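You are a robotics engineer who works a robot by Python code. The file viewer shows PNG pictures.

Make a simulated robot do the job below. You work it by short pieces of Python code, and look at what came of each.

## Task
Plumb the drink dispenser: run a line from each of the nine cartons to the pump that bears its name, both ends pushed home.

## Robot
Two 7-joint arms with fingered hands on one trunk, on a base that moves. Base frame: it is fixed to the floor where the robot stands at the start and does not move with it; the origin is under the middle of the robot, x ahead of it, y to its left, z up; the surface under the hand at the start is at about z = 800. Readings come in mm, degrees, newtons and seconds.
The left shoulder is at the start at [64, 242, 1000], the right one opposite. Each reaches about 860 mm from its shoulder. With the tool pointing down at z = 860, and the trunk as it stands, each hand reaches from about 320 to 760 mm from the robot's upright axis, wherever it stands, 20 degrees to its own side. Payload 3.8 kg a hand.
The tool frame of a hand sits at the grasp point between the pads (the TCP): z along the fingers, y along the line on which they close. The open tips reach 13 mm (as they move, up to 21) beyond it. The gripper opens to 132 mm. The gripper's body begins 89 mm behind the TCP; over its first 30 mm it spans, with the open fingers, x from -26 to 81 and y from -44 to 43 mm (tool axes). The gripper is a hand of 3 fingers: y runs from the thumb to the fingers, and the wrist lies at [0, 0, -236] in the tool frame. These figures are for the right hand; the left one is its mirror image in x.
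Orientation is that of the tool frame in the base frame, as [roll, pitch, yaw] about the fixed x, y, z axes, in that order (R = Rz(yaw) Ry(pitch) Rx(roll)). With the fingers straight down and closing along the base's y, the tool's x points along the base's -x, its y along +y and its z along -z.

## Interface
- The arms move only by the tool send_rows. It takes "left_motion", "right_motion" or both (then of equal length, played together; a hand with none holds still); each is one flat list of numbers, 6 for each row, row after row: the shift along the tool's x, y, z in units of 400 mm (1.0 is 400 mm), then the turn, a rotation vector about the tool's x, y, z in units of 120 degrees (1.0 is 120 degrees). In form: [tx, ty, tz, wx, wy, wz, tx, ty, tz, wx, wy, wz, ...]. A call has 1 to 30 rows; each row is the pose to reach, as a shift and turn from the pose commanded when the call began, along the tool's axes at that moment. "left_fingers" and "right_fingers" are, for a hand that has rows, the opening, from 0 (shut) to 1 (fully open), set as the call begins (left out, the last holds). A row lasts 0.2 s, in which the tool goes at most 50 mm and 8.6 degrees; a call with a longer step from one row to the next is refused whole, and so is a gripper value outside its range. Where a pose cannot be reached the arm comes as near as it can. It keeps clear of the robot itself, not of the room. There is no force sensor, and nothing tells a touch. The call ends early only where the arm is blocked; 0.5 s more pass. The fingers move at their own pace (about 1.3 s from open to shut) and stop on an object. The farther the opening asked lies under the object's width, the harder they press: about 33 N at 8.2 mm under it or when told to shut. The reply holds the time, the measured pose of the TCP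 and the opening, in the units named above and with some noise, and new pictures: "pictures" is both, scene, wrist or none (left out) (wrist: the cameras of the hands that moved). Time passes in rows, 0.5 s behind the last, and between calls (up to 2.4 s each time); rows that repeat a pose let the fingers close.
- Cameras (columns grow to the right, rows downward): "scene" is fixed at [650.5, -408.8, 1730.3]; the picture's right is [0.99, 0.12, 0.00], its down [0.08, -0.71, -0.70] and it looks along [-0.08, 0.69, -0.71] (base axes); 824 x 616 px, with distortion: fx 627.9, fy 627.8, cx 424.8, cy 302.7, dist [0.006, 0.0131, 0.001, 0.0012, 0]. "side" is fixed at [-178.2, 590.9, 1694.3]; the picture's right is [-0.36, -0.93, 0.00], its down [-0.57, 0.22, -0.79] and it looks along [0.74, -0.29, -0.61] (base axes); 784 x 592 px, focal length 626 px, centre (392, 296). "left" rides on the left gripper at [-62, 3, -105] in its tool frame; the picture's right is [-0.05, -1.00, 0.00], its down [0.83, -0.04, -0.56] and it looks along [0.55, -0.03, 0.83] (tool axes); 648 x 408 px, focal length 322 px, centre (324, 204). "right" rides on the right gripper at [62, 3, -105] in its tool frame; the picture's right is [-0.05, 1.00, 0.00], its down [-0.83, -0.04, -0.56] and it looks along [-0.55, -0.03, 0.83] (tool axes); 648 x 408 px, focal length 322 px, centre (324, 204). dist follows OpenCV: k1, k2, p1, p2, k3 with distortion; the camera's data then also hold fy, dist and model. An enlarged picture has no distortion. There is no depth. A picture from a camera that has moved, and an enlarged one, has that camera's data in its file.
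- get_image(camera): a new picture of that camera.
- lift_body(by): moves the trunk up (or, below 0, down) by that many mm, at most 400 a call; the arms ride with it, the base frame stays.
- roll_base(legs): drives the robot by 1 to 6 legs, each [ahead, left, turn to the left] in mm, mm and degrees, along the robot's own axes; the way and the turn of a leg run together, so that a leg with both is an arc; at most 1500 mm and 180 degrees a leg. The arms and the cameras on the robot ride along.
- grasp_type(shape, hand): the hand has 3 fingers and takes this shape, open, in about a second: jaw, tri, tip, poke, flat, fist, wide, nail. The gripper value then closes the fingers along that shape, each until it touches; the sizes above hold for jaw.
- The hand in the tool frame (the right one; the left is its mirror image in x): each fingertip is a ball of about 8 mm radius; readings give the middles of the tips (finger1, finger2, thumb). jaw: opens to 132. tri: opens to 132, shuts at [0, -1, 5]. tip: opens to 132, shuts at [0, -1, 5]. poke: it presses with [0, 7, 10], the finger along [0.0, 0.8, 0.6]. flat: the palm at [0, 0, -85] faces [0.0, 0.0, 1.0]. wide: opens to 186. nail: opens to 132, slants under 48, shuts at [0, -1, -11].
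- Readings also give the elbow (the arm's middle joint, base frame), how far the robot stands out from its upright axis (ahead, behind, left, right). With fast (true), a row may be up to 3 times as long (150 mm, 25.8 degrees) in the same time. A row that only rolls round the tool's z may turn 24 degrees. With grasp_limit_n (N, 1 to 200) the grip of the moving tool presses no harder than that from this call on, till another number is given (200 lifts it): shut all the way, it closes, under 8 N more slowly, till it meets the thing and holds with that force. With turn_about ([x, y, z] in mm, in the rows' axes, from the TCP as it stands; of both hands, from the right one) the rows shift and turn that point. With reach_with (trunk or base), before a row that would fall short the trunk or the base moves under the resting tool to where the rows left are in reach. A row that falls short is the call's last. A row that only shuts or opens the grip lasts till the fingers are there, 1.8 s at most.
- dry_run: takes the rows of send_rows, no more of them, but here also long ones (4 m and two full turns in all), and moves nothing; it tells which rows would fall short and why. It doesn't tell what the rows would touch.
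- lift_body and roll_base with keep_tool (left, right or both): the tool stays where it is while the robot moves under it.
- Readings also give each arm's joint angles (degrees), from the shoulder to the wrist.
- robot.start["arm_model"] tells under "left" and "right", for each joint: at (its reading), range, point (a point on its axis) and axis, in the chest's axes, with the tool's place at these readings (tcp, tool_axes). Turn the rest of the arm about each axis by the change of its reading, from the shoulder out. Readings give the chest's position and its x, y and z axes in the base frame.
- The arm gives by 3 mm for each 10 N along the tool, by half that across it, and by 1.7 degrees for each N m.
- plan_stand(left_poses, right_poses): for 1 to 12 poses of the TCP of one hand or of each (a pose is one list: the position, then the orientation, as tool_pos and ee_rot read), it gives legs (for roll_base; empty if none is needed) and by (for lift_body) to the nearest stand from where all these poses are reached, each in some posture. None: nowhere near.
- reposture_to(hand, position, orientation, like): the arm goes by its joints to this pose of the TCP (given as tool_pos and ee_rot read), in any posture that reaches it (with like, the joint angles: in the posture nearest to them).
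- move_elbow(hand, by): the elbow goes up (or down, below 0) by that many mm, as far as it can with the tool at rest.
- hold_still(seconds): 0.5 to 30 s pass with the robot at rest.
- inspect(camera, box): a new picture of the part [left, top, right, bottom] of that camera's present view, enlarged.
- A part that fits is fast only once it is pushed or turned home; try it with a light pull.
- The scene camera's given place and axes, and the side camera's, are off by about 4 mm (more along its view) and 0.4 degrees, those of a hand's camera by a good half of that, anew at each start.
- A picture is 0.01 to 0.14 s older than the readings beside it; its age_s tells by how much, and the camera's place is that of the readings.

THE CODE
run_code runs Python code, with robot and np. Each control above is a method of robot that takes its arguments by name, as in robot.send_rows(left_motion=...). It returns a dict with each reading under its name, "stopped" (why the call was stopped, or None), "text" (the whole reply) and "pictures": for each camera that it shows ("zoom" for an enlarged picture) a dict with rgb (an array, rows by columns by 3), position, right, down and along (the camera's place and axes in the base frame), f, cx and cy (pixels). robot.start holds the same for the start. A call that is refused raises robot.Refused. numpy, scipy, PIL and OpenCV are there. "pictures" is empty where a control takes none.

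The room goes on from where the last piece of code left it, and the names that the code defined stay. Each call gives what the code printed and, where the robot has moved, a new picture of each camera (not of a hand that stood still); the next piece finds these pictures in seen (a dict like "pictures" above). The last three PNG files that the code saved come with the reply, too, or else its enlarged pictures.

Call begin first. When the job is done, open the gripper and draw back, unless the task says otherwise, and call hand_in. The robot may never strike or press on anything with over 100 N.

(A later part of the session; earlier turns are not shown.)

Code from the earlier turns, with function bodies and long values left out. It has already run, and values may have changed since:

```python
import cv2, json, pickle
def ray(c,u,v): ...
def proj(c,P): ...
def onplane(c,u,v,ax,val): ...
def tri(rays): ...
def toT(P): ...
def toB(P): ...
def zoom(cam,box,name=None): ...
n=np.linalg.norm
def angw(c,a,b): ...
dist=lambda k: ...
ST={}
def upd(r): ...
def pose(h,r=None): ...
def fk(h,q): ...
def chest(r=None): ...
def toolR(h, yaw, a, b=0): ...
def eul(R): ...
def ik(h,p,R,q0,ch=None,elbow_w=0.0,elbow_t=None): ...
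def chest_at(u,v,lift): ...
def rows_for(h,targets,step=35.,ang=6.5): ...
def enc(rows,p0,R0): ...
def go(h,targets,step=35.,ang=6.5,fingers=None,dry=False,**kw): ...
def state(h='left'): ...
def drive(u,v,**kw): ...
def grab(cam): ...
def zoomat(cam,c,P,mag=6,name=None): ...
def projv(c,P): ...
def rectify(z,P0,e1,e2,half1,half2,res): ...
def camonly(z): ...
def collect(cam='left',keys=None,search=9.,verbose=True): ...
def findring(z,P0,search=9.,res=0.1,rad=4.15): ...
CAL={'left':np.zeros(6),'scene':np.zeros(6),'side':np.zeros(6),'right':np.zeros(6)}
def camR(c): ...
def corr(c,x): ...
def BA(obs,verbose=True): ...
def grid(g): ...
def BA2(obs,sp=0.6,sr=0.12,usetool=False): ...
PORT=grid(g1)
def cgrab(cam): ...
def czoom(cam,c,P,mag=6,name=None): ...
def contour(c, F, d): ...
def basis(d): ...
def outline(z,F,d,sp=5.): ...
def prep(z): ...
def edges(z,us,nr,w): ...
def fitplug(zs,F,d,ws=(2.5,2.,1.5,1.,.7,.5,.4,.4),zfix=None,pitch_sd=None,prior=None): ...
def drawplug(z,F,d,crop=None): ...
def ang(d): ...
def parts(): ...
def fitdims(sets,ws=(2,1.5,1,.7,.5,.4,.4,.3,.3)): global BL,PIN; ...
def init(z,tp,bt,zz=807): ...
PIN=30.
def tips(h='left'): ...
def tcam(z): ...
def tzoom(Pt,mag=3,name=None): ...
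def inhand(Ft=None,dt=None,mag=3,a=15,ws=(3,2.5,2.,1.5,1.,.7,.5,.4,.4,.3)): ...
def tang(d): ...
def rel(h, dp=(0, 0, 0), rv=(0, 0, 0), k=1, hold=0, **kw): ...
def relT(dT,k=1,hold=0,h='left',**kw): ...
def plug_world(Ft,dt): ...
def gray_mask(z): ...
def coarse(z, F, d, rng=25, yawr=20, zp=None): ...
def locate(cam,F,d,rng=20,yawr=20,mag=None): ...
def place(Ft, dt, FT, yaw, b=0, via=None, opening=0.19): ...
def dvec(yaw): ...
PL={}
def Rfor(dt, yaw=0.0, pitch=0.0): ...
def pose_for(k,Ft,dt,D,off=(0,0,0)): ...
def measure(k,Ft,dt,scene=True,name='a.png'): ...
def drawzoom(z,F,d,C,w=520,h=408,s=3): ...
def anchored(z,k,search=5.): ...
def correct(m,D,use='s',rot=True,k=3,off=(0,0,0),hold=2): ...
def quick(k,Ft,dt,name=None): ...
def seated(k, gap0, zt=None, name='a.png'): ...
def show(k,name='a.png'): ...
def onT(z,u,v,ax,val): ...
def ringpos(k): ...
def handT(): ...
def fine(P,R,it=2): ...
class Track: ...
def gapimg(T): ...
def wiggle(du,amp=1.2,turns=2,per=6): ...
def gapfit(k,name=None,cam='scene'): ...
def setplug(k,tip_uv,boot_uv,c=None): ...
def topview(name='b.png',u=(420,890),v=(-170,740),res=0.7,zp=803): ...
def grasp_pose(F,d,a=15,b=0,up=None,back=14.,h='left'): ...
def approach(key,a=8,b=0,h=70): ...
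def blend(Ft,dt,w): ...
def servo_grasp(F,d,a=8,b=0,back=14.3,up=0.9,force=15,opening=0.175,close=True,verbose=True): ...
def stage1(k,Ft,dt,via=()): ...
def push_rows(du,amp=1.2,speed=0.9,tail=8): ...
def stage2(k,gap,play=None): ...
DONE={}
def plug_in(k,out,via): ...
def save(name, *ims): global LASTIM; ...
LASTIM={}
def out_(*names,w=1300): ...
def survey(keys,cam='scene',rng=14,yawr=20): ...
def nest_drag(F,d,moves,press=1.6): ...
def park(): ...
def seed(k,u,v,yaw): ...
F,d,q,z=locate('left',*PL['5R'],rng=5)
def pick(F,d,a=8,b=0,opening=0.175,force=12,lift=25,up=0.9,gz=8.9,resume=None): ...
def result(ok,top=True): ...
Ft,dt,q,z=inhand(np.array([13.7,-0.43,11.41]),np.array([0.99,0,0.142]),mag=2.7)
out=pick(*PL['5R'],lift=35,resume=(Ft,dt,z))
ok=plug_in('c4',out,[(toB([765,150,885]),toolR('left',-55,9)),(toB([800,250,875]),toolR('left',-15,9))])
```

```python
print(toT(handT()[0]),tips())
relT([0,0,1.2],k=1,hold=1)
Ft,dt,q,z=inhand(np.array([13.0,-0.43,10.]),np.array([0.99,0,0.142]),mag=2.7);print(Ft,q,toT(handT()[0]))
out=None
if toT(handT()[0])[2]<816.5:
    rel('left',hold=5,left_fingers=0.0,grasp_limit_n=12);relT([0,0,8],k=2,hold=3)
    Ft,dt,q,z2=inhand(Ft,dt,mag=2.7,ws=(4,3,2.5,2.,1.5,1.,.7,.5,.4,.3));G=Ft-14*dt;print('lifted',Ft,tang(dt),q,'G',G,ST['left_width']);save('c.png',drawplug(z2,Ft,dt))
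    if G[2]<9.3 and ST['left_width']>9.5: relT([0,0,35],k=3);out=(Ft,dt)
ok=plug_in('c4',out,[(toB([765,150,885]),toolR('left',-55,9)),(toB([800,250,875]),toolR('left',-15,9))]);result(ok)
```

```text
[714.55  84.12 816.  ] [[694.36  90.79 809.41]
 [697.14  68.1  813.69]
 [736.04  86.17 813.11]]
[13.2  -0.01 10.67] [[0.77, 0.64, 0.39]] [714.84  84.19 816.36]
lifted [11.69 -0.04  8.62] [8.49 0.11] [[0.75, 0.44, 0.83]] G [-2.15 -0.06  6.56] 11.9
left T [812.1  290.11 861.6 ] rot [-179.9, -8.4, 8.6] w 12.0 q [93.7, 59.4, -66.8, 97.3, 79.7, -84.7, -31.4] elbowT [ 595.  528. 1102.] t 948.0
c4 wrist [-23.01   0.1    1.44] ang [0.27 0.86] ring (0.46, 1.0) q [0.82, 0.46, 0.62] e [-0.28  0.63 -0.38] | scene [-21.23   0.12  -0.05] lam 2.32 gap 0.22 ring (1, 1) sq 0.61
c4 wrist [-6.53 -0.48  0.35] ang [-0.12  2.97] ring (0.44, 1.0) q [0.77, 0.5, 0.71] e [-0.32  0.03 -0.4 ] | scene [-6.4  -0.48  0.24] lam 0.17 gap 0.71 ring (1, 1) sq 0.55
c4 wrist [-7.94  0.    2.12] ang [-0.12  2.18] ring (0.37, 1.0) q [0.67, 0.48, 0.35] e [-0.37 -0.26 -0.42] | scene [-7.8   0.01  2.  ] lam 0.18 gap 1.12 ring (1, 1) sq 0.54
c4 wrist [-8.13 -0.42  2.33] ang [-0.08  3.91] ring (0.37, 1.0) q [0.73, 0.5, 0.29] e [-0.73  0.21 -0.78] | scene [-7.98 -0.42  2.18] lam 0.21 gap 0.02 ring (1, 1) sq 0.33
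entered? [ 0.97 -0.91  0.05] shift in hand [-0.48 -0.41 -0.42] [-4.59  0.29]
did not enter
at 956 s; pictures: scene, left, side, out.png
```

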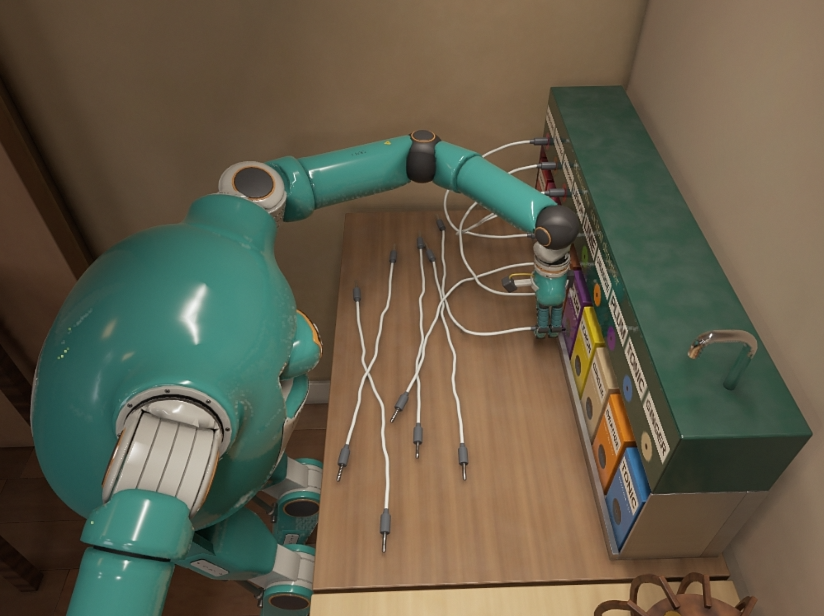

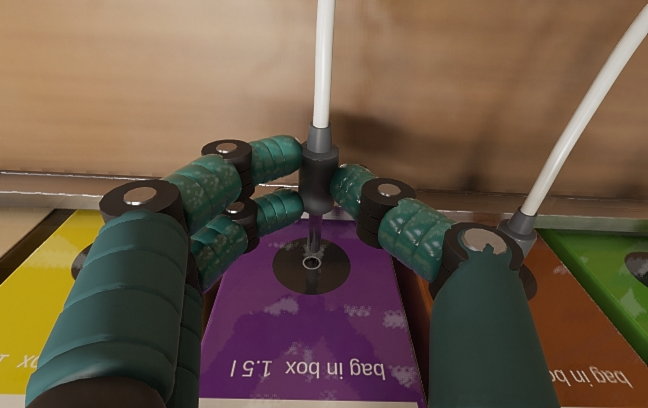

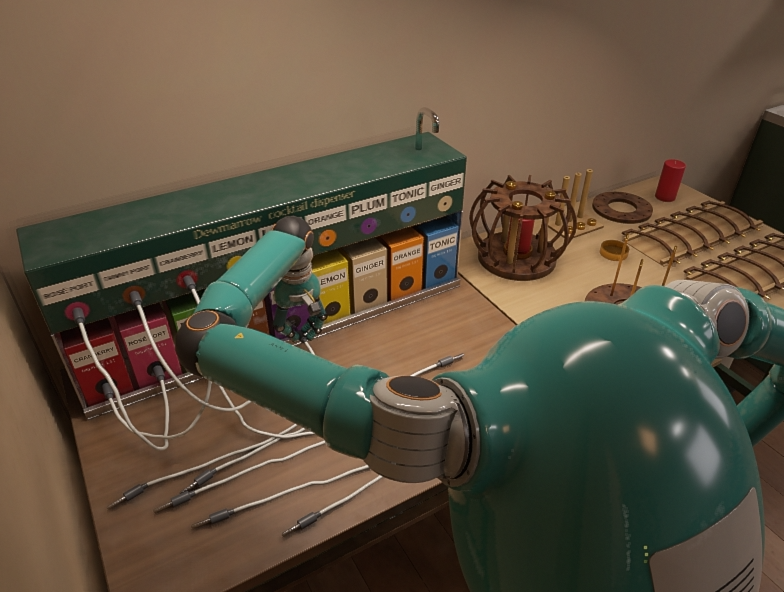

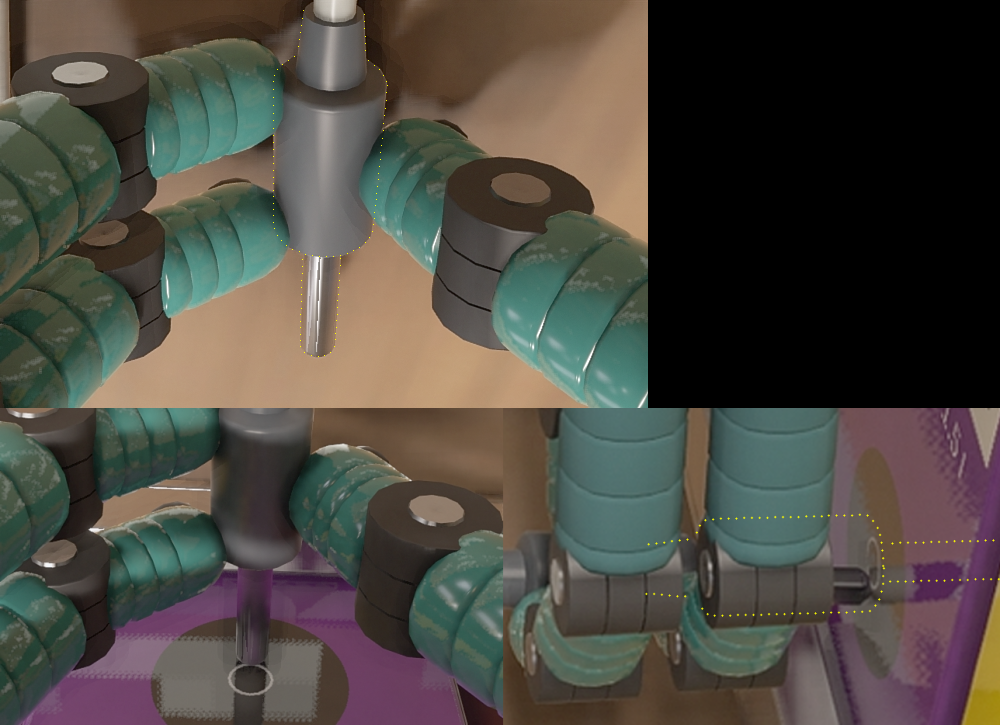

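```python
_measure=measure;_inhand=inhand
def measure_fixed(k,Ft,dt):
    # close to the port: trust the grip as measured farther out, unless the pin has clearly moved sideways
    global inhand
    def ih(F,d,**kw):
        F1,d1,q,z=_inhand(F,d,ws=(0.7,.5,.4,.3))
        F2=F.copy();F2[1]=F1[1];d2=d.copy();d2[1]=d1[1];return F2,d2/n(d2),q,z
    inhand=ih
    try: return _measure(k,Ft,dt)
    finally: inhand=_inhand
def mix(m):
    good=abs(m['lam'])<3.0 and m['gap']<1.2 and m['sq']>0.45
    m['b']=0.7*m['s']+0.3*m['w'] if good else m['w'];return good
def stage1(k,Ft,dt,via=()):
    pp,Rp=pose_for(k,Ft,dt,24)
    if go('left',list(via)+[(pp,Rp)],step=20,ang=6) is None: return None
    if ST['left_width']<7: print('lost it');return None
    m=measure(k,Ft,dt);print('  grip',m['Ft'],tang(m['dt']),'was',Ft,tang(dt))
    if abs(tang(m['dt'])[0]-tang(dt)[0])>4: print('grip changed');return None
    for it,D in enumerate((12,11,11,None)):
        if m['q'][0][0]<0.5 or m['ring'][1]<0.6: print('poor view');return None
        mix(m)
        if it and n(m['b'][1:])<1.0: break
        if n(m['b'][1:])>7 or D is None: print('far off');return None
        correct(m,D,use='b',k=3 if it==0 else 1,rot=it==0);m=measure_fixed(k,m['Ft'],m['dt'])
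    Ft,dt=m['Ft'],m['dt']
    correct(m,1.5,use='b',rot=False,k=2,hold=1);relT([6.0,0,0],k=4,hold=1)
    F1,d1,q,z=inhand(Ft,dt,ws=(1.,.7,.5,.4,.3));p,R=handT();tip=toT(p+R@(Ft+PIN*dt)-PORT[k]);print('entered?',tip,'shift in hand',F1-Ft,tang(d1)-tang(dt))
    if tip[0]<2.3 or abs(F1[0]-Ft[0])>1.8 or abs(tang(d1)[1]-tang(dt)[1])>2.5:
        show(k);relT([-8,0,0],k=2);print('did not enter');return None
    relT([15,0,0],k=7,hold=2);p,R=handT();tip=toT(p+R@(Ft+PIN*dt)-PORT[k]);print('stage 1 depth',tip)
    return PIN-tip[0]
state();relT([-25,0,4],k=3)
Ft,dt=np.array([12.5,-0.1,9.6]),np.array([np.cos(np.radians(8.5)),0,np.sin(np.radians(8.5))])
pp,Rp=pose_for('c4',Ft,dt,40);go('left',[(pp,Rp)],step=10,ang=3)
Ft,dt,q,z=inhand(Ft,dt);print(Ft,tang(dt),q,ST['left_width'])
pp,Rp=pose_for('c4',Ft,dt,24);go('left',[(pp,Rp)],step=10,ang=3);m=measure('c4',Ft,dt);print(m['Ft'],tang(m['dt']));out_('a.png')
```

```text
left T [831.77 291.8  860.4 ] rot [-179.7, -2.6, 8.8] w 11.7 q [95.4, 54.3, -66.6, 85.1, 84.1, -88.5, -38.8] elbowT [ 609.  500. 1099.] t 956.4
[12.66 -0.57  9.82] [6.94 0.01] [[0.78, 0.45, 0.5]] 11.7
c4 wrist [-23.28   0.18   0.35] ang [-0.04 -0.11] ring (0.45, 1.0) q [0.78, 0.48, 0.71] e [-0.34  0.21 -0.46] | scene [-23.21   0.18   0.29] lam 0.09 gap 0.11 ring (1, 1) sq 0.57
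[12.   -0.61  8.99] [7.27 0.22]
at 962 s; pictures: scene, left, side, out.png
```

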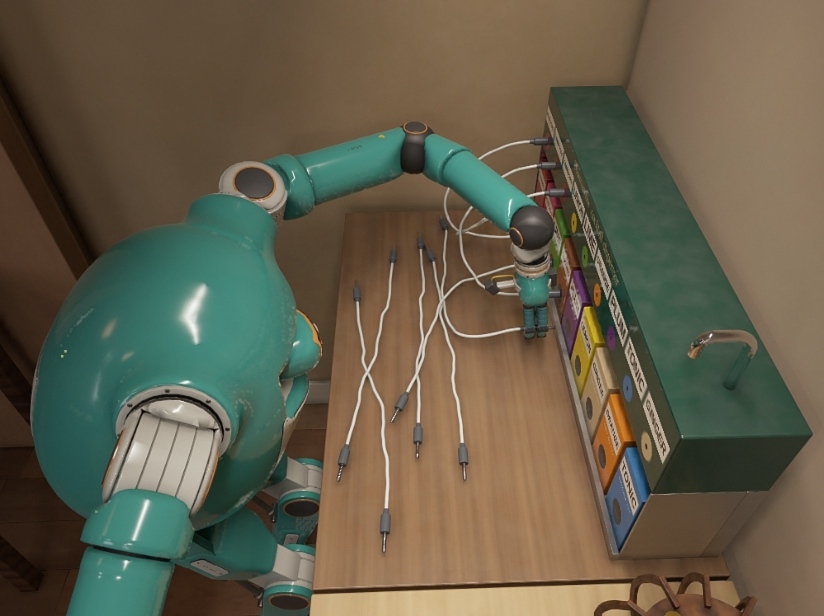

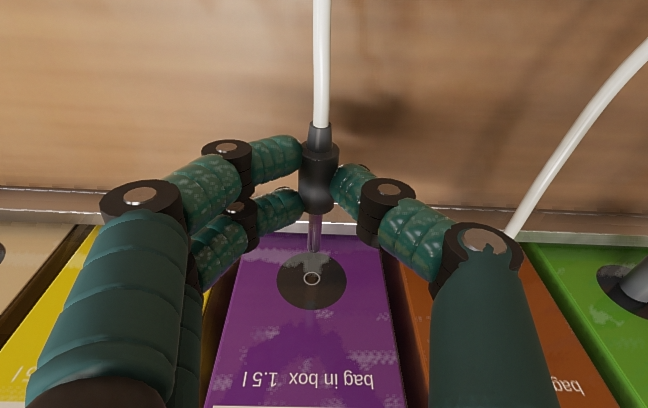

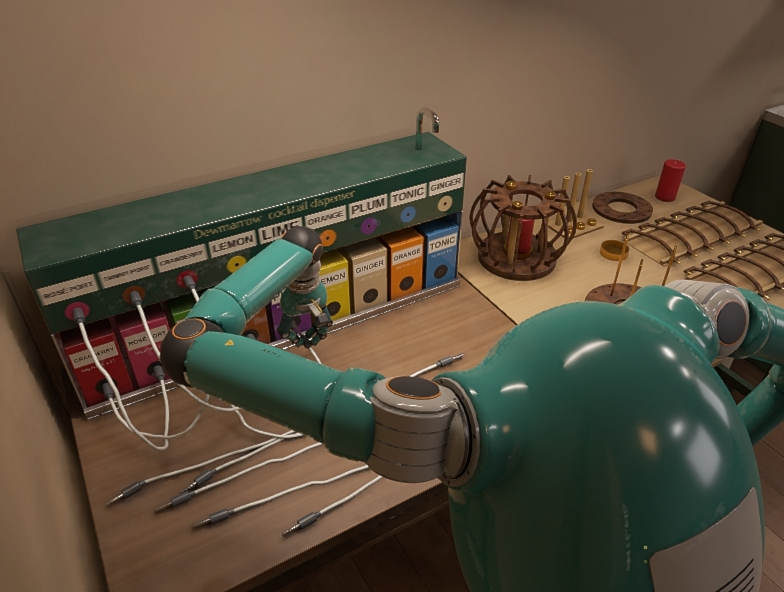

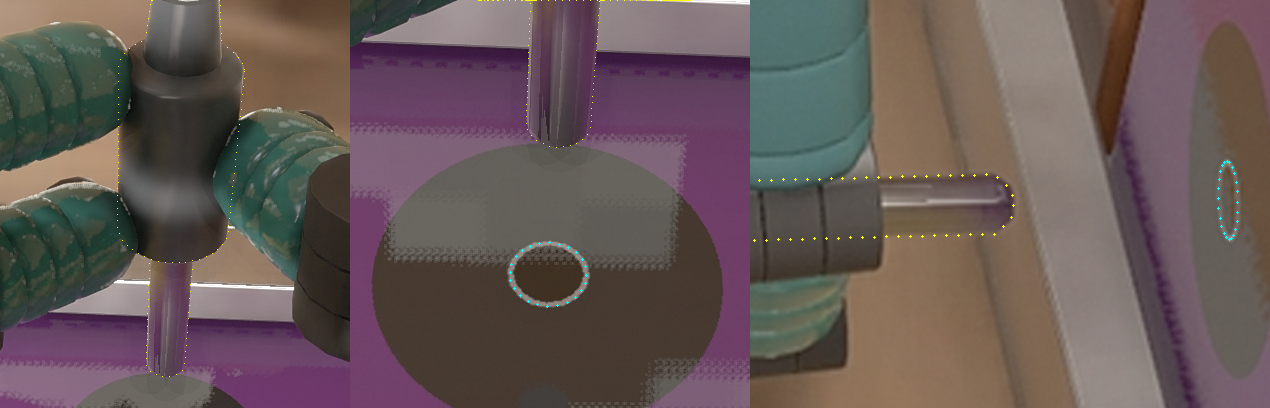

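```python
ok=plug_in('c4',(m['Ft'],m['dt']),[]);result(ok)
```

```text
c4 wrist [-23.63   1.21  -1.48] ang [0.14 0.29] ring (0.46, 1.0) q [0.81, 0.48, 0.83] e [-0.31 -0.44 -0.43] | scene [-24.26   1.21  -0.94] lam -0.83 gap 0.10 ring (1, 1) sq 0.59
  grip [13.36 -0.5  10.76] [6.9  0.14] was [12.   -0.61  8.99] [7.27 0.22]
c4 wrist [-11.4   -0.38  -0.95] ang [-0.12  0.25] ring (0.43, 1.0) q [0.89, 0.49, 0.77] e [-0.54  0.34 -0.68] | scene [-12.39  -0.39  -0.09] lam -1.31 gap 0.14 ring (1, 1) sq 0.63
entered? [5.73 0.32 0.26] shift in hand [ 0.44 -0.04  0.68] [-1.06  0.28]
stage 1 depth [18.35 -1.03 -0.49]
regrip [-36.94   0.81   4.69] 10.6 [[-12.3, 10.9, 4.2], [11.8, 15.1, 5.3], [-0.2, -11.8, 3.8]]
asked/moved [(9.4, 6.3), (17.4, 13.5), (19.4, 13.3)]
c4 front vs mapped face 1.69 side -0.27 tilt 0.2 q 0.98
at 992 s; pictures: scene, left, side, out.png
```

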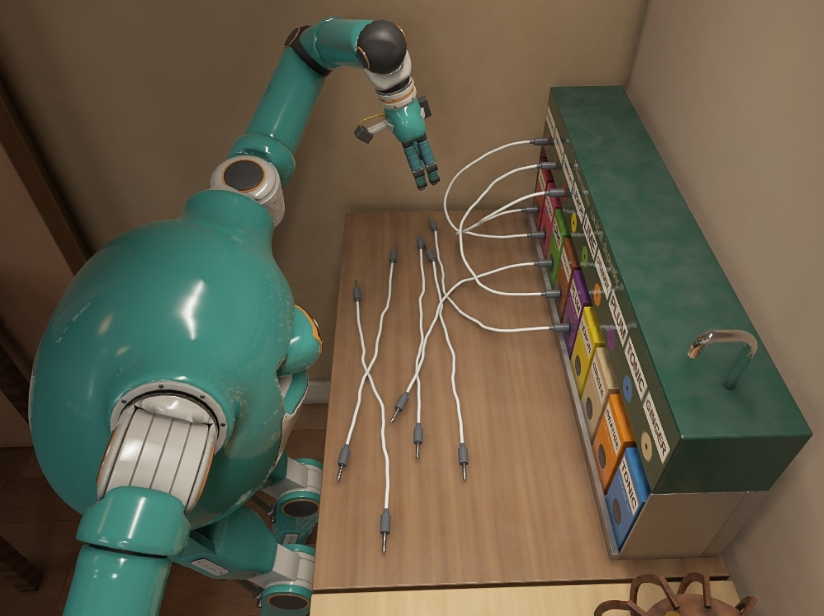

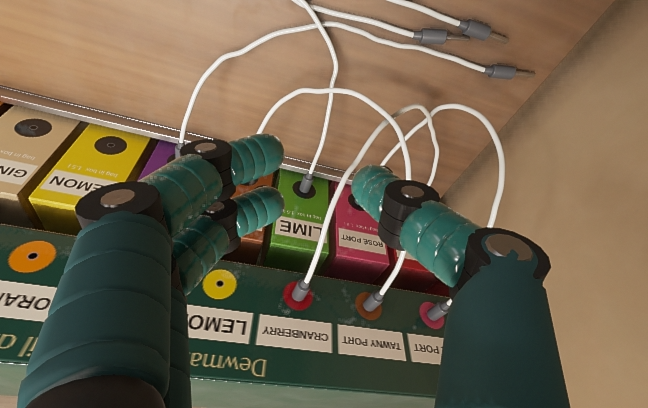

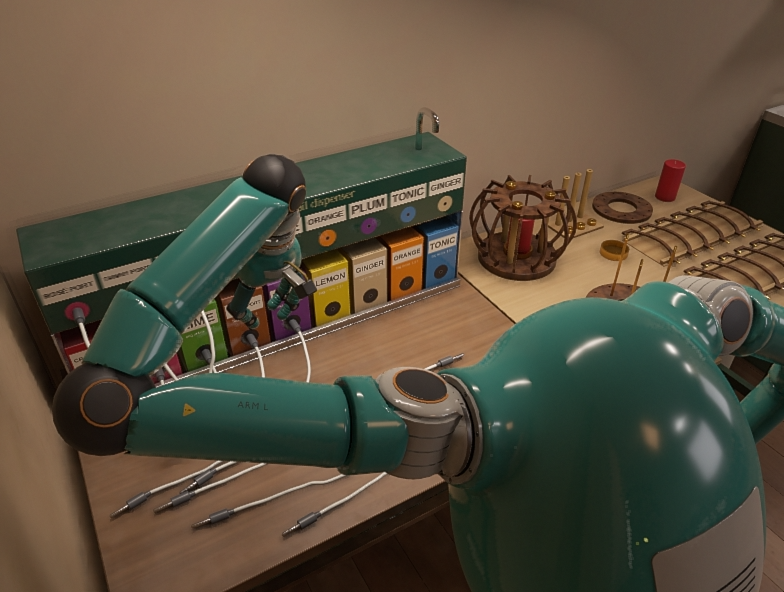

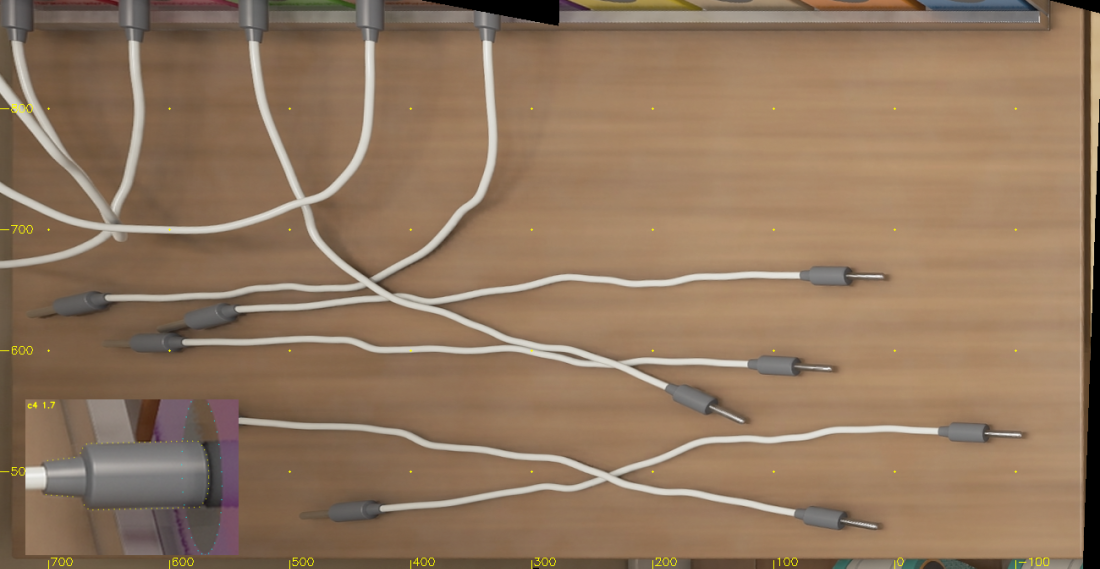

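```python
def pick(F,d,a=8,b=0,opening=0.175,force=12,lift=25,up=0.9,gz=9.0,resume=None):
    out=resume or servo_grasp(F,d,a=a,b=b,back=13.7,up=up,force=force,opening=opening,close=False)
    if out is None: return None
    Ft,dt,z1=out;G=Ft-14*dt;want=7.7 if a else 6.5
    if G[2]>want+0.7:
        dz=min(G[2]-want,1.5);relT([0,0,-dz],k=1,hold=1);Ft,dt,q,z1=inhand(Ft,dt,mag=2.7);G=Ft-14*dt;print('trim',round(dz,1),'G',G)
    zt=handT()[0][2]
    if G[2]>gz and zt>816.3: print('hand sits too high',zt);save('c.png',drawplug(z1,Ft,dt));return None
    rel('left',hold=5,left_fingers=0.0,grasp_limit_n=force)
    Ft,dt,q,z1=inhand(Ft,dt,mag=2.7,ws=(4,3,2.5,2.,1.5,1.,.7,.5,.4,.3));i1=drawplug(z1,Ft,dt)
    relT([0,0,8],k=2,hold=3)
    Ft,dt,q,z2=inhand(Ft,dt,mag=2.7);G=Ft-14*dt;print('lifted',Ft,tang(dt),q,'G',G,ST['left_width'])
    save('c.png',i1[:,100:550],drawplug(z2,Ft,dt)[:,100:550])
    if G[2]>gz+0.4 or abs(G[0]+0.5)>2.4 or q[0][0]<0.55 or ST['left_width']<7.5 or ST['left_width']>15: print('grip not good');return None
    if lift: relT([0,0,lift],k=3)
    return Ft,dt
survey(['3R']);go('left',[(toB([620,280,1020]),toolR('left',-50,10)),(toB([590,200,930]),toolR('left',-100,10))],fingers=0.175)
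approach('3R');out=pick(*PL['3R'],lift=30)
ok=plug_in('p4',out,[(toB([600,220,900]),toolR('left',-90,9)),(toB([680,270,1000]),toolR('left',-45,9)),(toB([765,290,1045]),toolR('left',-5,9))]);result(ok)
```

```text
3R [553.9 149. ] [-114.8   -1.3] [[0.97, 0.87, 1.0]]
hover [556.38 148.02 807.33] 809.8 [-114.79   -2.27] [[0.97, 0.59, 0.83]]
low [555.87 147.94 806.42] 806.5 [-114.68   -1.63] [[0.97, 0.72, 0.54]] last step [-0.57 -0.58 -3.19]
at [12.    0.05 10.42] [10.35 -0.23] [[0.96, 0.62, 0.45]] G [-1.77  0.1   7.91]
lifted [11.2  -0.58  9.59] [11.13 -2.36] [[0.82, 0.42, 1.0]] G [-2.52 -0.    6.89] 12.2
p4 wrist [-21.8    1.69  -2.69] ang [0.33 1.7 ] ring (0.49, 1.0) q [0.98, 0.49, 0.87] e [-0.08 -0.02 -0.12] | scene [-22.38   1.7   -2.24] lam -0.73 gap 0.15 ring (1, 1) sq 0.67
  grip [12.05 -0.88 10.22] [ 9.25 -2.78] was [11.2  -0.58  9.59] [11.13 -2.36]
p4 wrist [-11.42  -1.18  -0.41] ang [-0.25  0.06] ring (0.49, 1.0) q [0.9, 0.48, 0.79] e [-0.2   0.05 -0.27] | scene [-11.78  -1.17  -0.11] lam -0.48 gap 0.28 ring (1, 1) sq 0.62
p4 wrist [-12.32   0.59   1.21] ang [-0.14  0.08] ring (0.5, 1.0) q [0.86, 0.47, 0.83] e [0.13 0.18 0.17] | scene [-12.13   0.59   1.06] lam 0.24 gap 0.01 ring (1, 1) sq 0.60
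p4 wrist [-11.71  -0.95   0.34] ang [-0.59  0.05] ring (0.5, 1.0) q [0.93, 0.48, 0.82] e [ 0.38 -0.45  0.51] | scene [-10.79  -0.97  -0.43] lam 1.20 gap 0.06 ring (1, 1) sq 0.58
entered? [3.29 0.   0.35] shift in hand [-0.41 -0.1  -0.07] [ 0.1  -0.08]
stage 1 depth [18.07 -0.54  0.93]
regrip [-38.58   1.71   2.86] 9.0 [[-11.9, 12.2, 5.5], [12.2, 16.4, 5.4], [-0.5, -10.8, 4.3]]
asked/moved [(8.6, 3.5), (15.9, 12.1), (17.9, 13.4), (19.1, 13.6)]
p4 front vs mapped face 0.35 side 0.03 tilt 0.0 q 0.83
at 1046 s; pictures: scene, side, out.png
```

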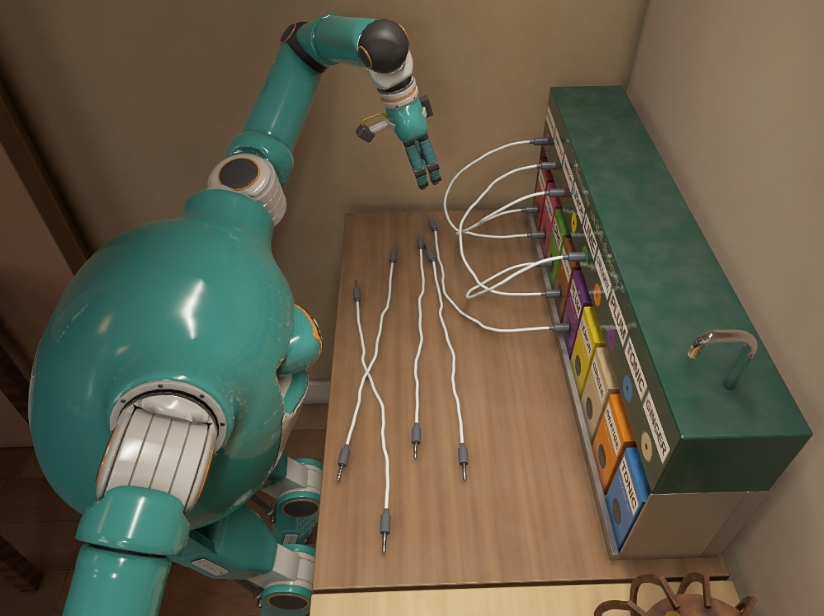

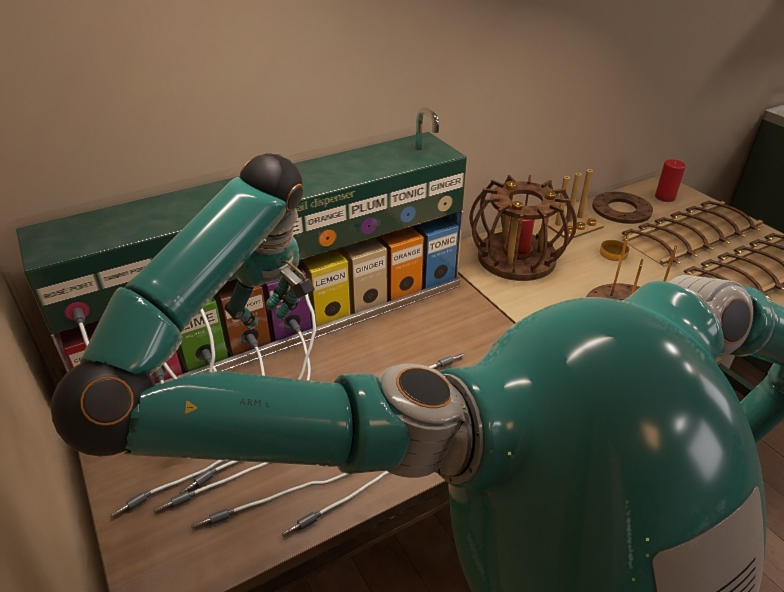

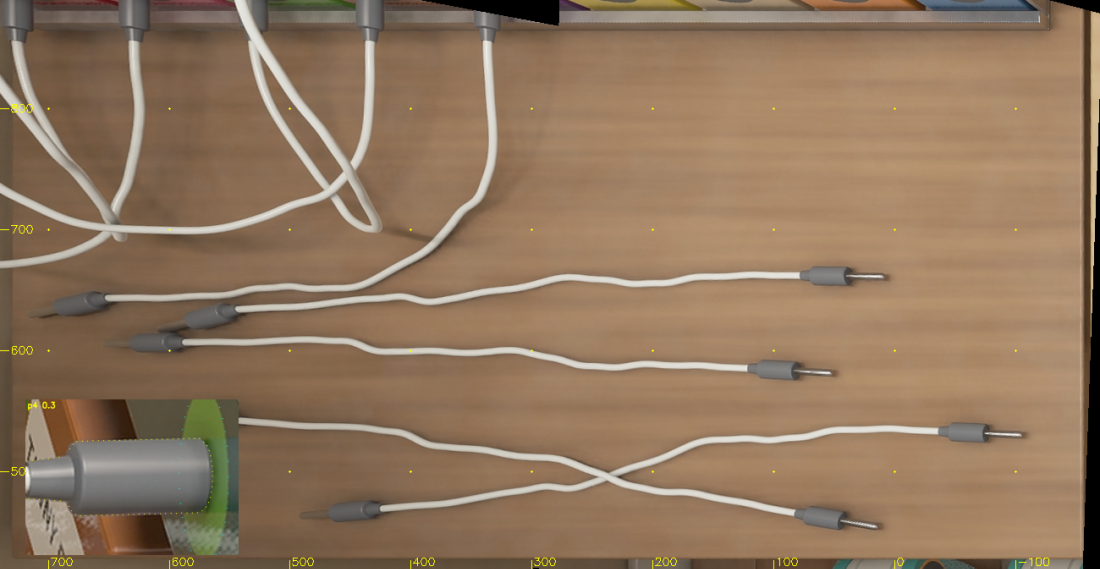

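```python
seed('6R',662,36,-91);seed('7R',583,79,-93);survey(['6R','7R'])
go('left',[(toB([660,220,1050]),toolR('left',-45,10)),(toB([660,100,940]),toolR('left',-85,10))],fingers=0.175)
approach('6R');out=pick(*PL['6R'],lift=35)
ok=plug_in('c5',out,[(toB([730,100,885]),toolR('left',-55,9)),(toB([795,175,875]),toolR('left',-12,9))])
if ok:
    b5=LASTIM['b.png']
    go('left',[(toB([700,130,1000]),toolR('left',-40,10))],fingers=0.175);survey(['7R'])
    go('left',[(toB([600,100,930]),toolR('left',-85,10))]);approach('7R');out=pick(*PL['7R'],lift=35)
    ok=plug_in('c6',out,[(toB([680,70,885]),toolR('left',-55,9)),(toB([785,95,875]),toolR('left',-12,9))])
    if ok: LASTIM['b.png']=np.hstack([b5,LASTIM['b.png']]);go('left',[(toB([720,130,1090]),toolR('left',0,13))])
result(ok)
```

```text
6R [661.4  36. ] [-90.7   0.1] [[0.95, 0.65, 0.8]]
7R [583.4  79.1] [-93.4  -0. ] [[0.81, 0.6, 0.93]]
hover [662.67  36.69 807.52] 808.4 [-90.8   -0.36] [[0.93, 0.59, 0.83]]
low [663.42  36.73 808.01] 808.6 [-90.71  -0.55] [[0.95, 0.55, 0.87]] last step [-0.56  0.42 -4.03]
at [13.03 -0.2   9.91] [8.62 0.44] [[0.95, 0.49, 0.83]] G [-0.81 -0.31  7.81]
lifted [12.15 -1.26  9.51] [10.01 -2.16] [[0.96, 0.42, 1.0]] G [-1.62 -0.73  7.08] 11.0
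c5 wrist [-21.33  -2.17  -3.26] ang [-0.18  1.23] ring (0.49, 1.0) q [0.87, 0.45, 0.78] e [-0.34 -0.12 -0.51] | scene [-21.46  -2.17  -3.16] lam -0.17 gap 1.28 ring (1, 1) sq 0.50
  grip [14.56 -1.23 12.64] [ 8.83 -2.1 ] was [12.15 -1.26  9.51] [10.01 -2.16]
c5 wrist [-11.39   0.12   0.24] ang [-0.4  -0.05] ring (0.47, 1.0) q [0.92, 0.44, 0.82] e [-0.24 -0.47 -0.3 ] | scene [-11.48   0.12   0.31] lam -0.12 gap 1.41 ring (1, 1) sq 0.43
entered? [ 5.05  0.32 -0.13] shift in hand [-0.26  0.03  0.07] [0.28 0.3 ]
stage 1 depth [16.88 -1.01 -0.66]
regrip [-39.33   0.05   3.83] 10.7 [[-12.3, 9.7, 5.4], [12.2, 14.4, 3.7], [0.0, -12.6, 3.0]]
asked/moved [(10.3, 7.8), (18.9, 16.5), (20.9, 17.6), (22.1, 17.3)]
c5 front vs mapped face 1.68 side 0.60 tilt 0.0 q 0.92
7R [583.4  79. ] [-93.3  -0.1] [[0.88, 0.43, 1.0]]
hover [585.52  79.17 807.42] 808.2 [-93.42  -0.61] [[0.87, 0.72, 0.58]]
low [586.04  79.82 806.96] 806.9 [-93.45  -0.45] [[0.88, 0.67, 0.42]] last step [ 0.09 -0.03 -3.24]
at [12.89 -0.07 10.68] [8.82 0.05] [[0.94, 0.64, 0.46]] G [-0.94 -0.08  8.53]
trim 0.8 G [-0.96 -0.33  8.47]
lifted [11.31 -1.9   9.39] [ 9.76 -3.1 ] [[0.93, 0.45, 1.0]] G [-2.47 -1.14  7.02] 11.0
c6 wrist [-20.21  -1.54  -4.32] ang [-0.85  0.82] ring (0.47, 1.0) q [0.58, 0.46, 0.87] e [-0.5  -0.86 -0.73] | scene [-20.88  -1.52  -3.78] lam -0.86 gap 0.53 ring (1, 1) sq 0.41
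  grip [13.43 -1.9  12.77] [ 9.07 -2.47] was [11.31 -1.9   9.39] [ 9.76 -3.1 ]
c6 wrist [-13.54   0.09   1.63] ang [ 0.13 -0.15] ring (0.44, 1.0) q [0.79, 0.5, 0.95] e [-0.52 -1.2  -0.66] | scene [-14.78   0.11   2.68] lam -1.62 gap 0.33 ring (1, 1) sq 0.38
c6 wrist [-9.71  0.54 -0.69] ang [ 0.36 -0.13] ring (0.42, 1.0) q [0.84, 0.48, 0.86] e [-0.62 -1.33 -0.77] | scene [-10.92   0.55   0.32] lam -1.57 gap 0.66 ring (1, 1) sq 0.38
entered? [3.59 0.48 1.68] shift in hand [-0.55  0.    0.42] [1.42 0.61]
stage 1 depth [16.98 -0.2   0.99]
regrip [-38.33  -0.26   2.45] 10.6 [[-12.7, 8.1, 4.5], [12.8, 13.2, 5.1], [0.0, -13.6, 3.7]]
asked/moved [(10.2, 6.4), (18.8, 15.4), (20.8, 16.6), (22.0, 16.9)]
c6 front vs mapped face 1.70 side 0.10 tilt 0.3 q 0.86
at 1148 s; pictures: scene, left, side, out.png
```

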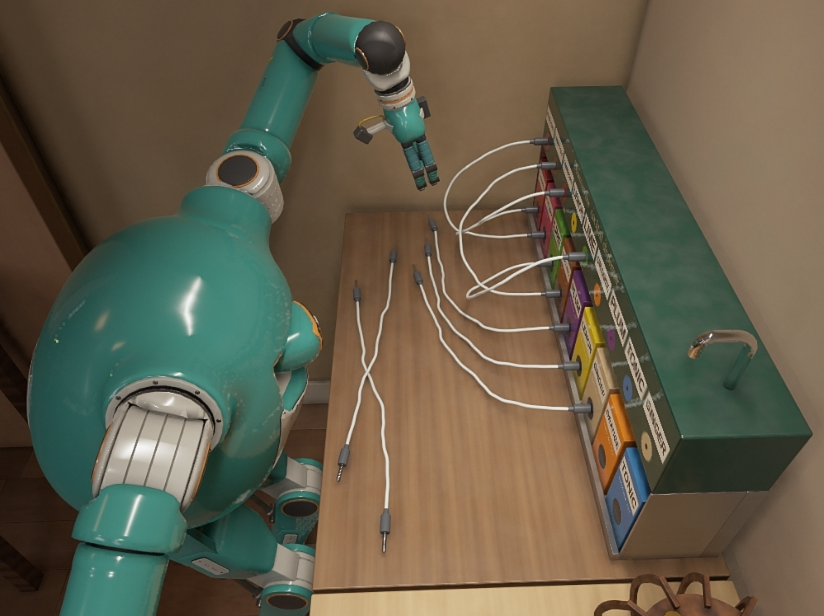

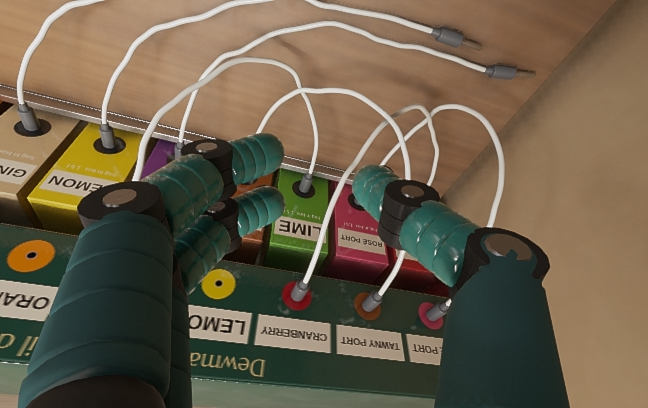

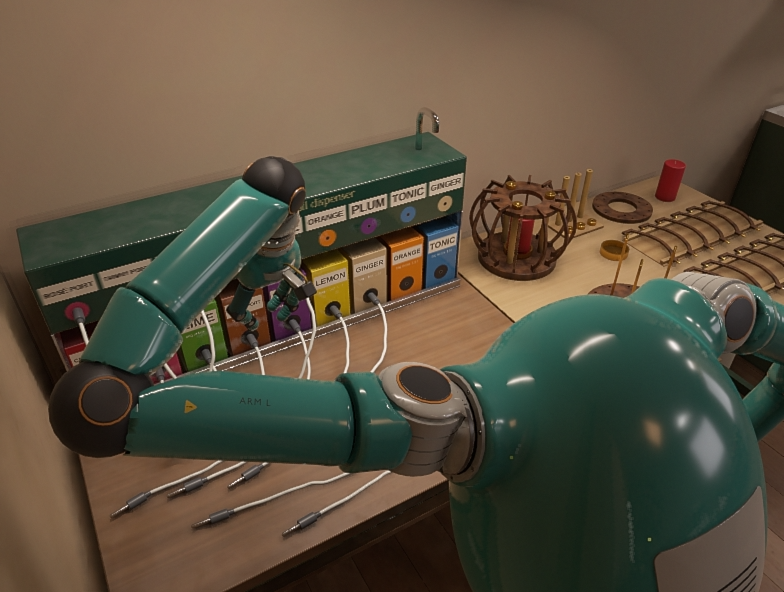

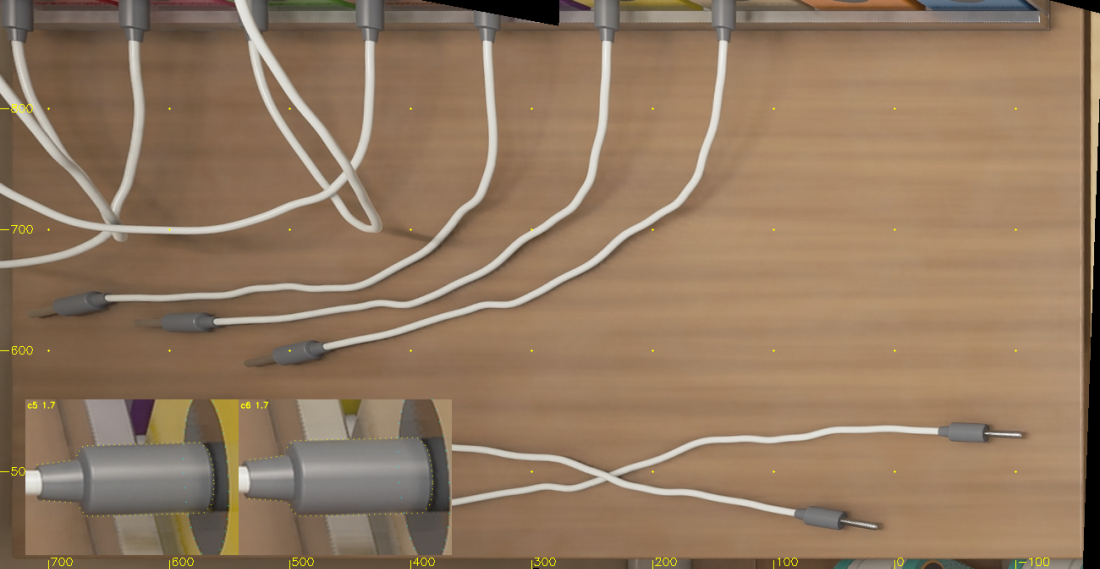

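```python
s=cgrab('scene');z=corr(zoom('scene',[160,360,340,440]),CAL['scene']);im=z['rgb'].astype(float).mean(2)
for x in(200,400,600):
    col=im[:,x-8:x+8].mean(1);g=np.diff(cv2.GaussianBlur(col[:,None],(0,0),1.5)[:,0]);j=g.argmin();i=g.argmax()
    print('baseboard foot',onT(z,x,j+1,2,0).round(0),'top if z=90',onT(z,x,i+1,2,90).round(0))
state();print(ST['chest position'],ST['chest axes'],ST['robot x, y, heading'],ST['trunk travel left (down, up)'])
seed('5L',634,682,102);seed('6L',624,593,90);seed('7L',594,504,104);survey(['5L','6L','7L'])
for b in(0,-6):
    pg,Rg=grasp_pose(*PL['5L'],8,b);q,e,el=ik('left',pg,Rg,np.array([72,109,-73,123,78,-69,36.]),elbow_w=0.003,elbow_t=toB([380,657,1190]));print(q,e,toT(el))
out_('s.png')
```

```text
baseboard foot [-109.  699.    0.] top if z=90 [-81. 674.  90.]
baseboard foot [ 57. 557.   0.] top if z=90 [ 64. 624.  90.]
baseboard foot [ 138. 1040.   -0.] top if z=90 [160. 974.  90.]
left T [ 607.34  417.76 1118.6 ] rot [-179.9, -15.3, 23.7] w 26.0 q [109.6, 102.9, -48.9, 131.3, 113.6, -102.1, -16.0] elbowT [ 399.  644. 1246.] t 1145.7
[257.8, 150.3, 1130.1] [[0.9298, 0.1456, -0.3381], [-0.1547, 0.988, 0.0001], [0.3341, 0.0523, 0.9411]] [237.9, 147.6, 9.0] [-420.0, 61.0]
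5L [635.7 682. ] [101.8  -0.5] [[0.96, 0.99, 0.75]]
6L [623.2 593.5] [91.  -0.4] [[0.88, 0.94, 1.0]]
7L [595.4 502.8] [102.   -0.5] [[0.92, 0.95, 1.0]]
[ 45.98 102.98 -50.85  99.68  91.   -66.27  27.38] 0.0019931382237657453 [ 378.46  663.   1180.29]
[ 16.17 103.94 -21.52 103.53  86.4  -60.8   31.65] 0.0015302797738045073 [ 356.73  666.24 1181.64]
at 1153 s; pictures: out.png
```

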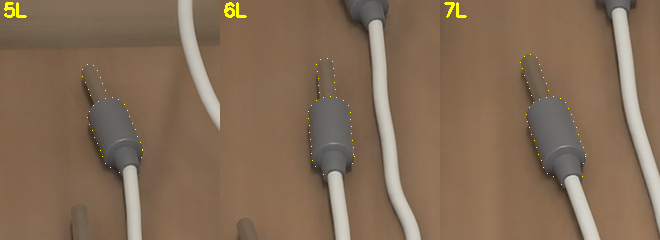

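```python
go('left',[(toB([600,560,1020]),toolR('left',80,10)),(toB([605,660,910]),toolR('left',102,8))],fingers=0.175)
approach('5L',h=45);state();out=pick(*PL['5L'],lift=15)
ok=plug_in('p6',out,[(toB([605,640,870]),toolR('left',98,9)),(toB([595,560,950]),toolR('left',80,9)),(toB([600,420,1050]),toolR('left',50,9)),(toB([635,270,1085]),toolR('left',20,9)),(toB([700,150,1075]),toolR('left',0,9)),(toB([765,107,1050]),toolR('left',0,9))]);result(ok)
```

```text
left T [630.26 667.12 860.8 ] rot [179.8, -8.3, 110.2] w 23.6 q [74.1, 109.6, -76.9, 104.0, 94.8, -67.6, 26.0] elbowT [ 363.  658. 1215.] t 1159.3
hover [637.02 680.04 807.38] 807.4 [102.21  -0.08] [[0.99, 0.88, 0.77]]
low [638.14 679.61 807.46] 807.7 [102.27  -0.53] [[1.0, 0.92, 0.93]] last step [ 0.32  0.3  -1.94]
at [13.65 -0.24 10.41] [8.28 0.4 ] [[1.0, 0.91, 0.91]] G [-0.2  -0.34  8.4 ]
lifted [13.3  -0.01  9.67] [9.25 3.48] [[1.0, 0.49, 0.95]] G [-0.5  -0.86  7.42] 11.6
p6 wrist [-21.14   2.09   0.29] ang [0.26 1.68] ring (0.49, 1.0) q [1.0, 0.48, 0.91] e [-0.03 -0.08 -0.05] | scene [-21.63   2.06   0.67] lam -0.62 gap 0.25 ring (1, 1) sq 0.38
  grip [14.15 -0.13 10.58] [7.94 2.94] was [13.3  -0.01  9.67] [9.25 3.48]
p6 wrist [-12.82   0.77  -0.75] ang [ 0.24 -0.05] ring (0.49, 1.0) q [0.93, 0.47, 0.82] e [-0.1  -0.67 -0.17] | scene [-12.47   0.79  -1.05] lam 0.46 gap 0.13 ring (1, 1) sq 0.50
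p6 wrist [-10.09  -1.3    0.55] ang [0.26 0.01] ring (0.49, 1.0) q [0.95, 0.44, 0.82] e [ 0.38 -0.27  0.46] | scene [-10.53  -1.33   0.92] lam -0.57 gap 0.03 ring (1, 1) sq 0.46
p6 wrist [-10.6    0.97  -0.92] ang [ 0.27 -0.02] ring (0.49, 1.0) q [0.93, 0.44, 0.82] e [ 0.21 -0.21  0.25] | scene [-11.42   0.92  -0.22] lam -1.08 gap 0.08 ring (1, 1) sq 0.52
far off
at 1181 s; pictures: scene, left, side, out.png
```

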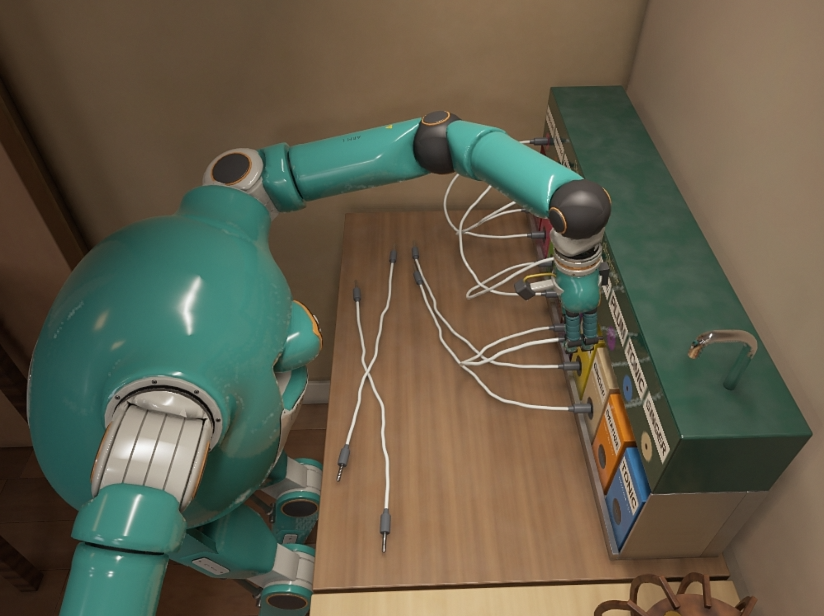

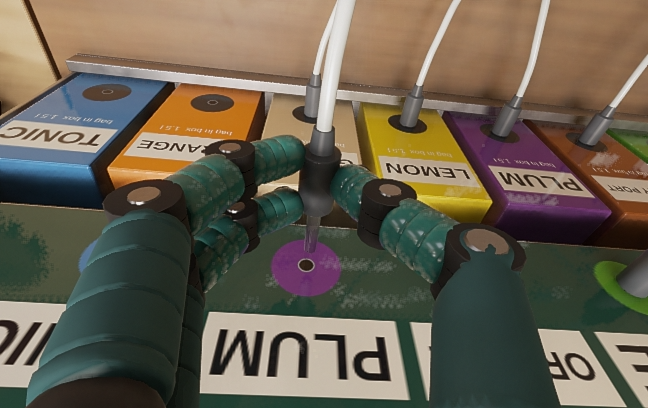

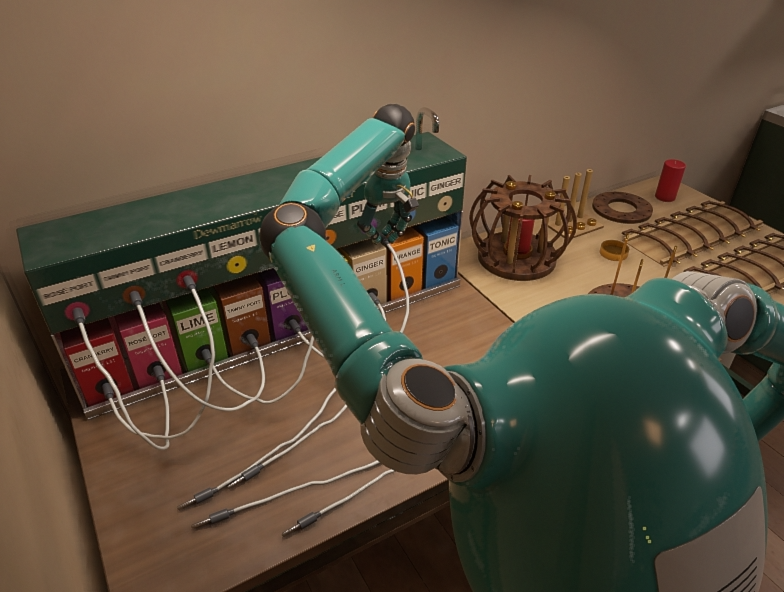

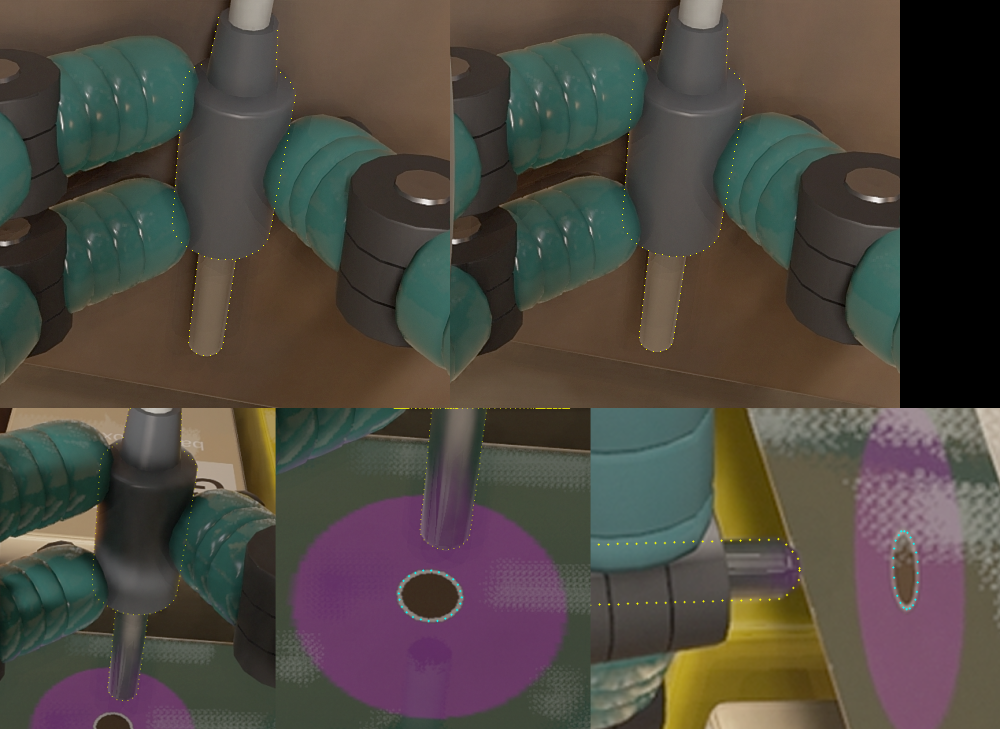

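```python
def stage1(k,Ft,dt,via=(),m=None):
    if m is None:
        pp,Rp=pose_for(k,Ft,dt,24)
        if go('left',list(via)+[(pp,Rp)],step=20,ang=6) is None: return None
        if ST['left_width']<7: print('lost it');return None
        m=measure(k,Ft,dt);print('  grip',m['Ft'],tang(m['dt']),'was',Ft,tang(dt))
        if abs(tang(m['dt'])[0]-tang(dt)[0])>4: print('grip changed');return None
        if m['q'][0][0]<0.5 or m['ring'][1]<0.6: print('poor view');return None
        mix(m)
        if n(m['b'][1:])>7: print('far off');return None
        correct(m,12,use='b',k=3);m=measure_fixed(k,m['Ft'],m['dt'])
    for it in range(4):
        if m['q'][0][0]<0.5 or m['ring'][1]<0.6: print('poor view');return None
        mix(m);e=n(m['b'][1:])
        if e<1.3: break
        if e>5 or it==3: print('far off');return None
        m['b'][1:]*=0.55;correct(m,11,use='b',k=1,rot=False);m=measure_fixed(k,m['Ft'],m['dt'])
    Ft,dt=m['Ft'],m['dt'];m['b'][1:]*=0.6
    correct(m,1.5,use='b',rot=False,k=2,hold=1);relT([6.0,0,0],k=4,hold=1)
    F1,d1,q,z=inhand(Ft,dt,ws=(1.,.7,.5,.4,.3));p,R=handT();tip=toT(p+R@(Ft+PIN*dt)-PORT[k]);print('entered?',tip,'shift in hand',F1-Ft,tang(d1)-tang(dt))
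    if tip[0]<2.3 or abs(F1[0]-Ft[0])>1.8 or abs(tang(d1)[1]-tang(dt)[1])>2.5:
        show(k);relT([-8,0,0],k=2);print('did not enter');return None
    relT([15,0,0],k=7,hold=2);p,R=handT();tip=toT(p+R@(Ft+PIN*dt)-PORT[k]);print('stage 1 depth',tip)
    return PIN-tip[0]
def plug_in(k,out,via,m=None):
    if not out: return
    gap=stage1(k,*out,via=via,m=m)
    if gap is None: return
    if gap>15.5: print('shallow');show(k);return
    if stage2(k,gap):
        DONE[k]=gapfit(k,'b.png')[0];return True
a_,b_=np.radians([7.94,2.94]);Ft=np.array([14.15,-0.13,10.58]);dt=np.array([np.cos(a_)*np.cos(b_),np.sin(b_),np.sin(a_)*np.cos(b_)])
m=measure_fixed('p6',Ft,dt);ok=plug_in('p6',(Ft,dt),[],m=m)
if ok: go('left',[(toB([720,250,1130]),toolR('left',0,13))])
result(ok)
```

```text
p6 wrist [-10.59   0.88  -0.89] ang [ 0.26 -0.02] ring (0.49, 1.0) q [0.95, 0.42, 0.82] e [ 0.23 -0.25  0.28] | scene [-11.43   0.83  -0.17] lam -1.10 gap 0.09 ring (1, 1) sq 0.51
entered? [3.69 0.38 0.32] shift in hand [-0.73  0.03 -0.57] [ 1.94 -0.02]
stage 1 depth [17.14  0.67  0.04]
regrip [-37.5    0.7    4.32] 9.7 [[-12.2, 10.1, 5.5], [11.7, 14.3, 4.6], [0.3, -12.2, 3.2]]
asked/moved [(9.1, 5.8), (16.9, 12.4), (18.9, 13.2)]
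p6 front vs mapped face 0.26 side 0.02 tilt 0.0 q 0.85
at 1213 s; pictures: scene, left, side, out.png
```

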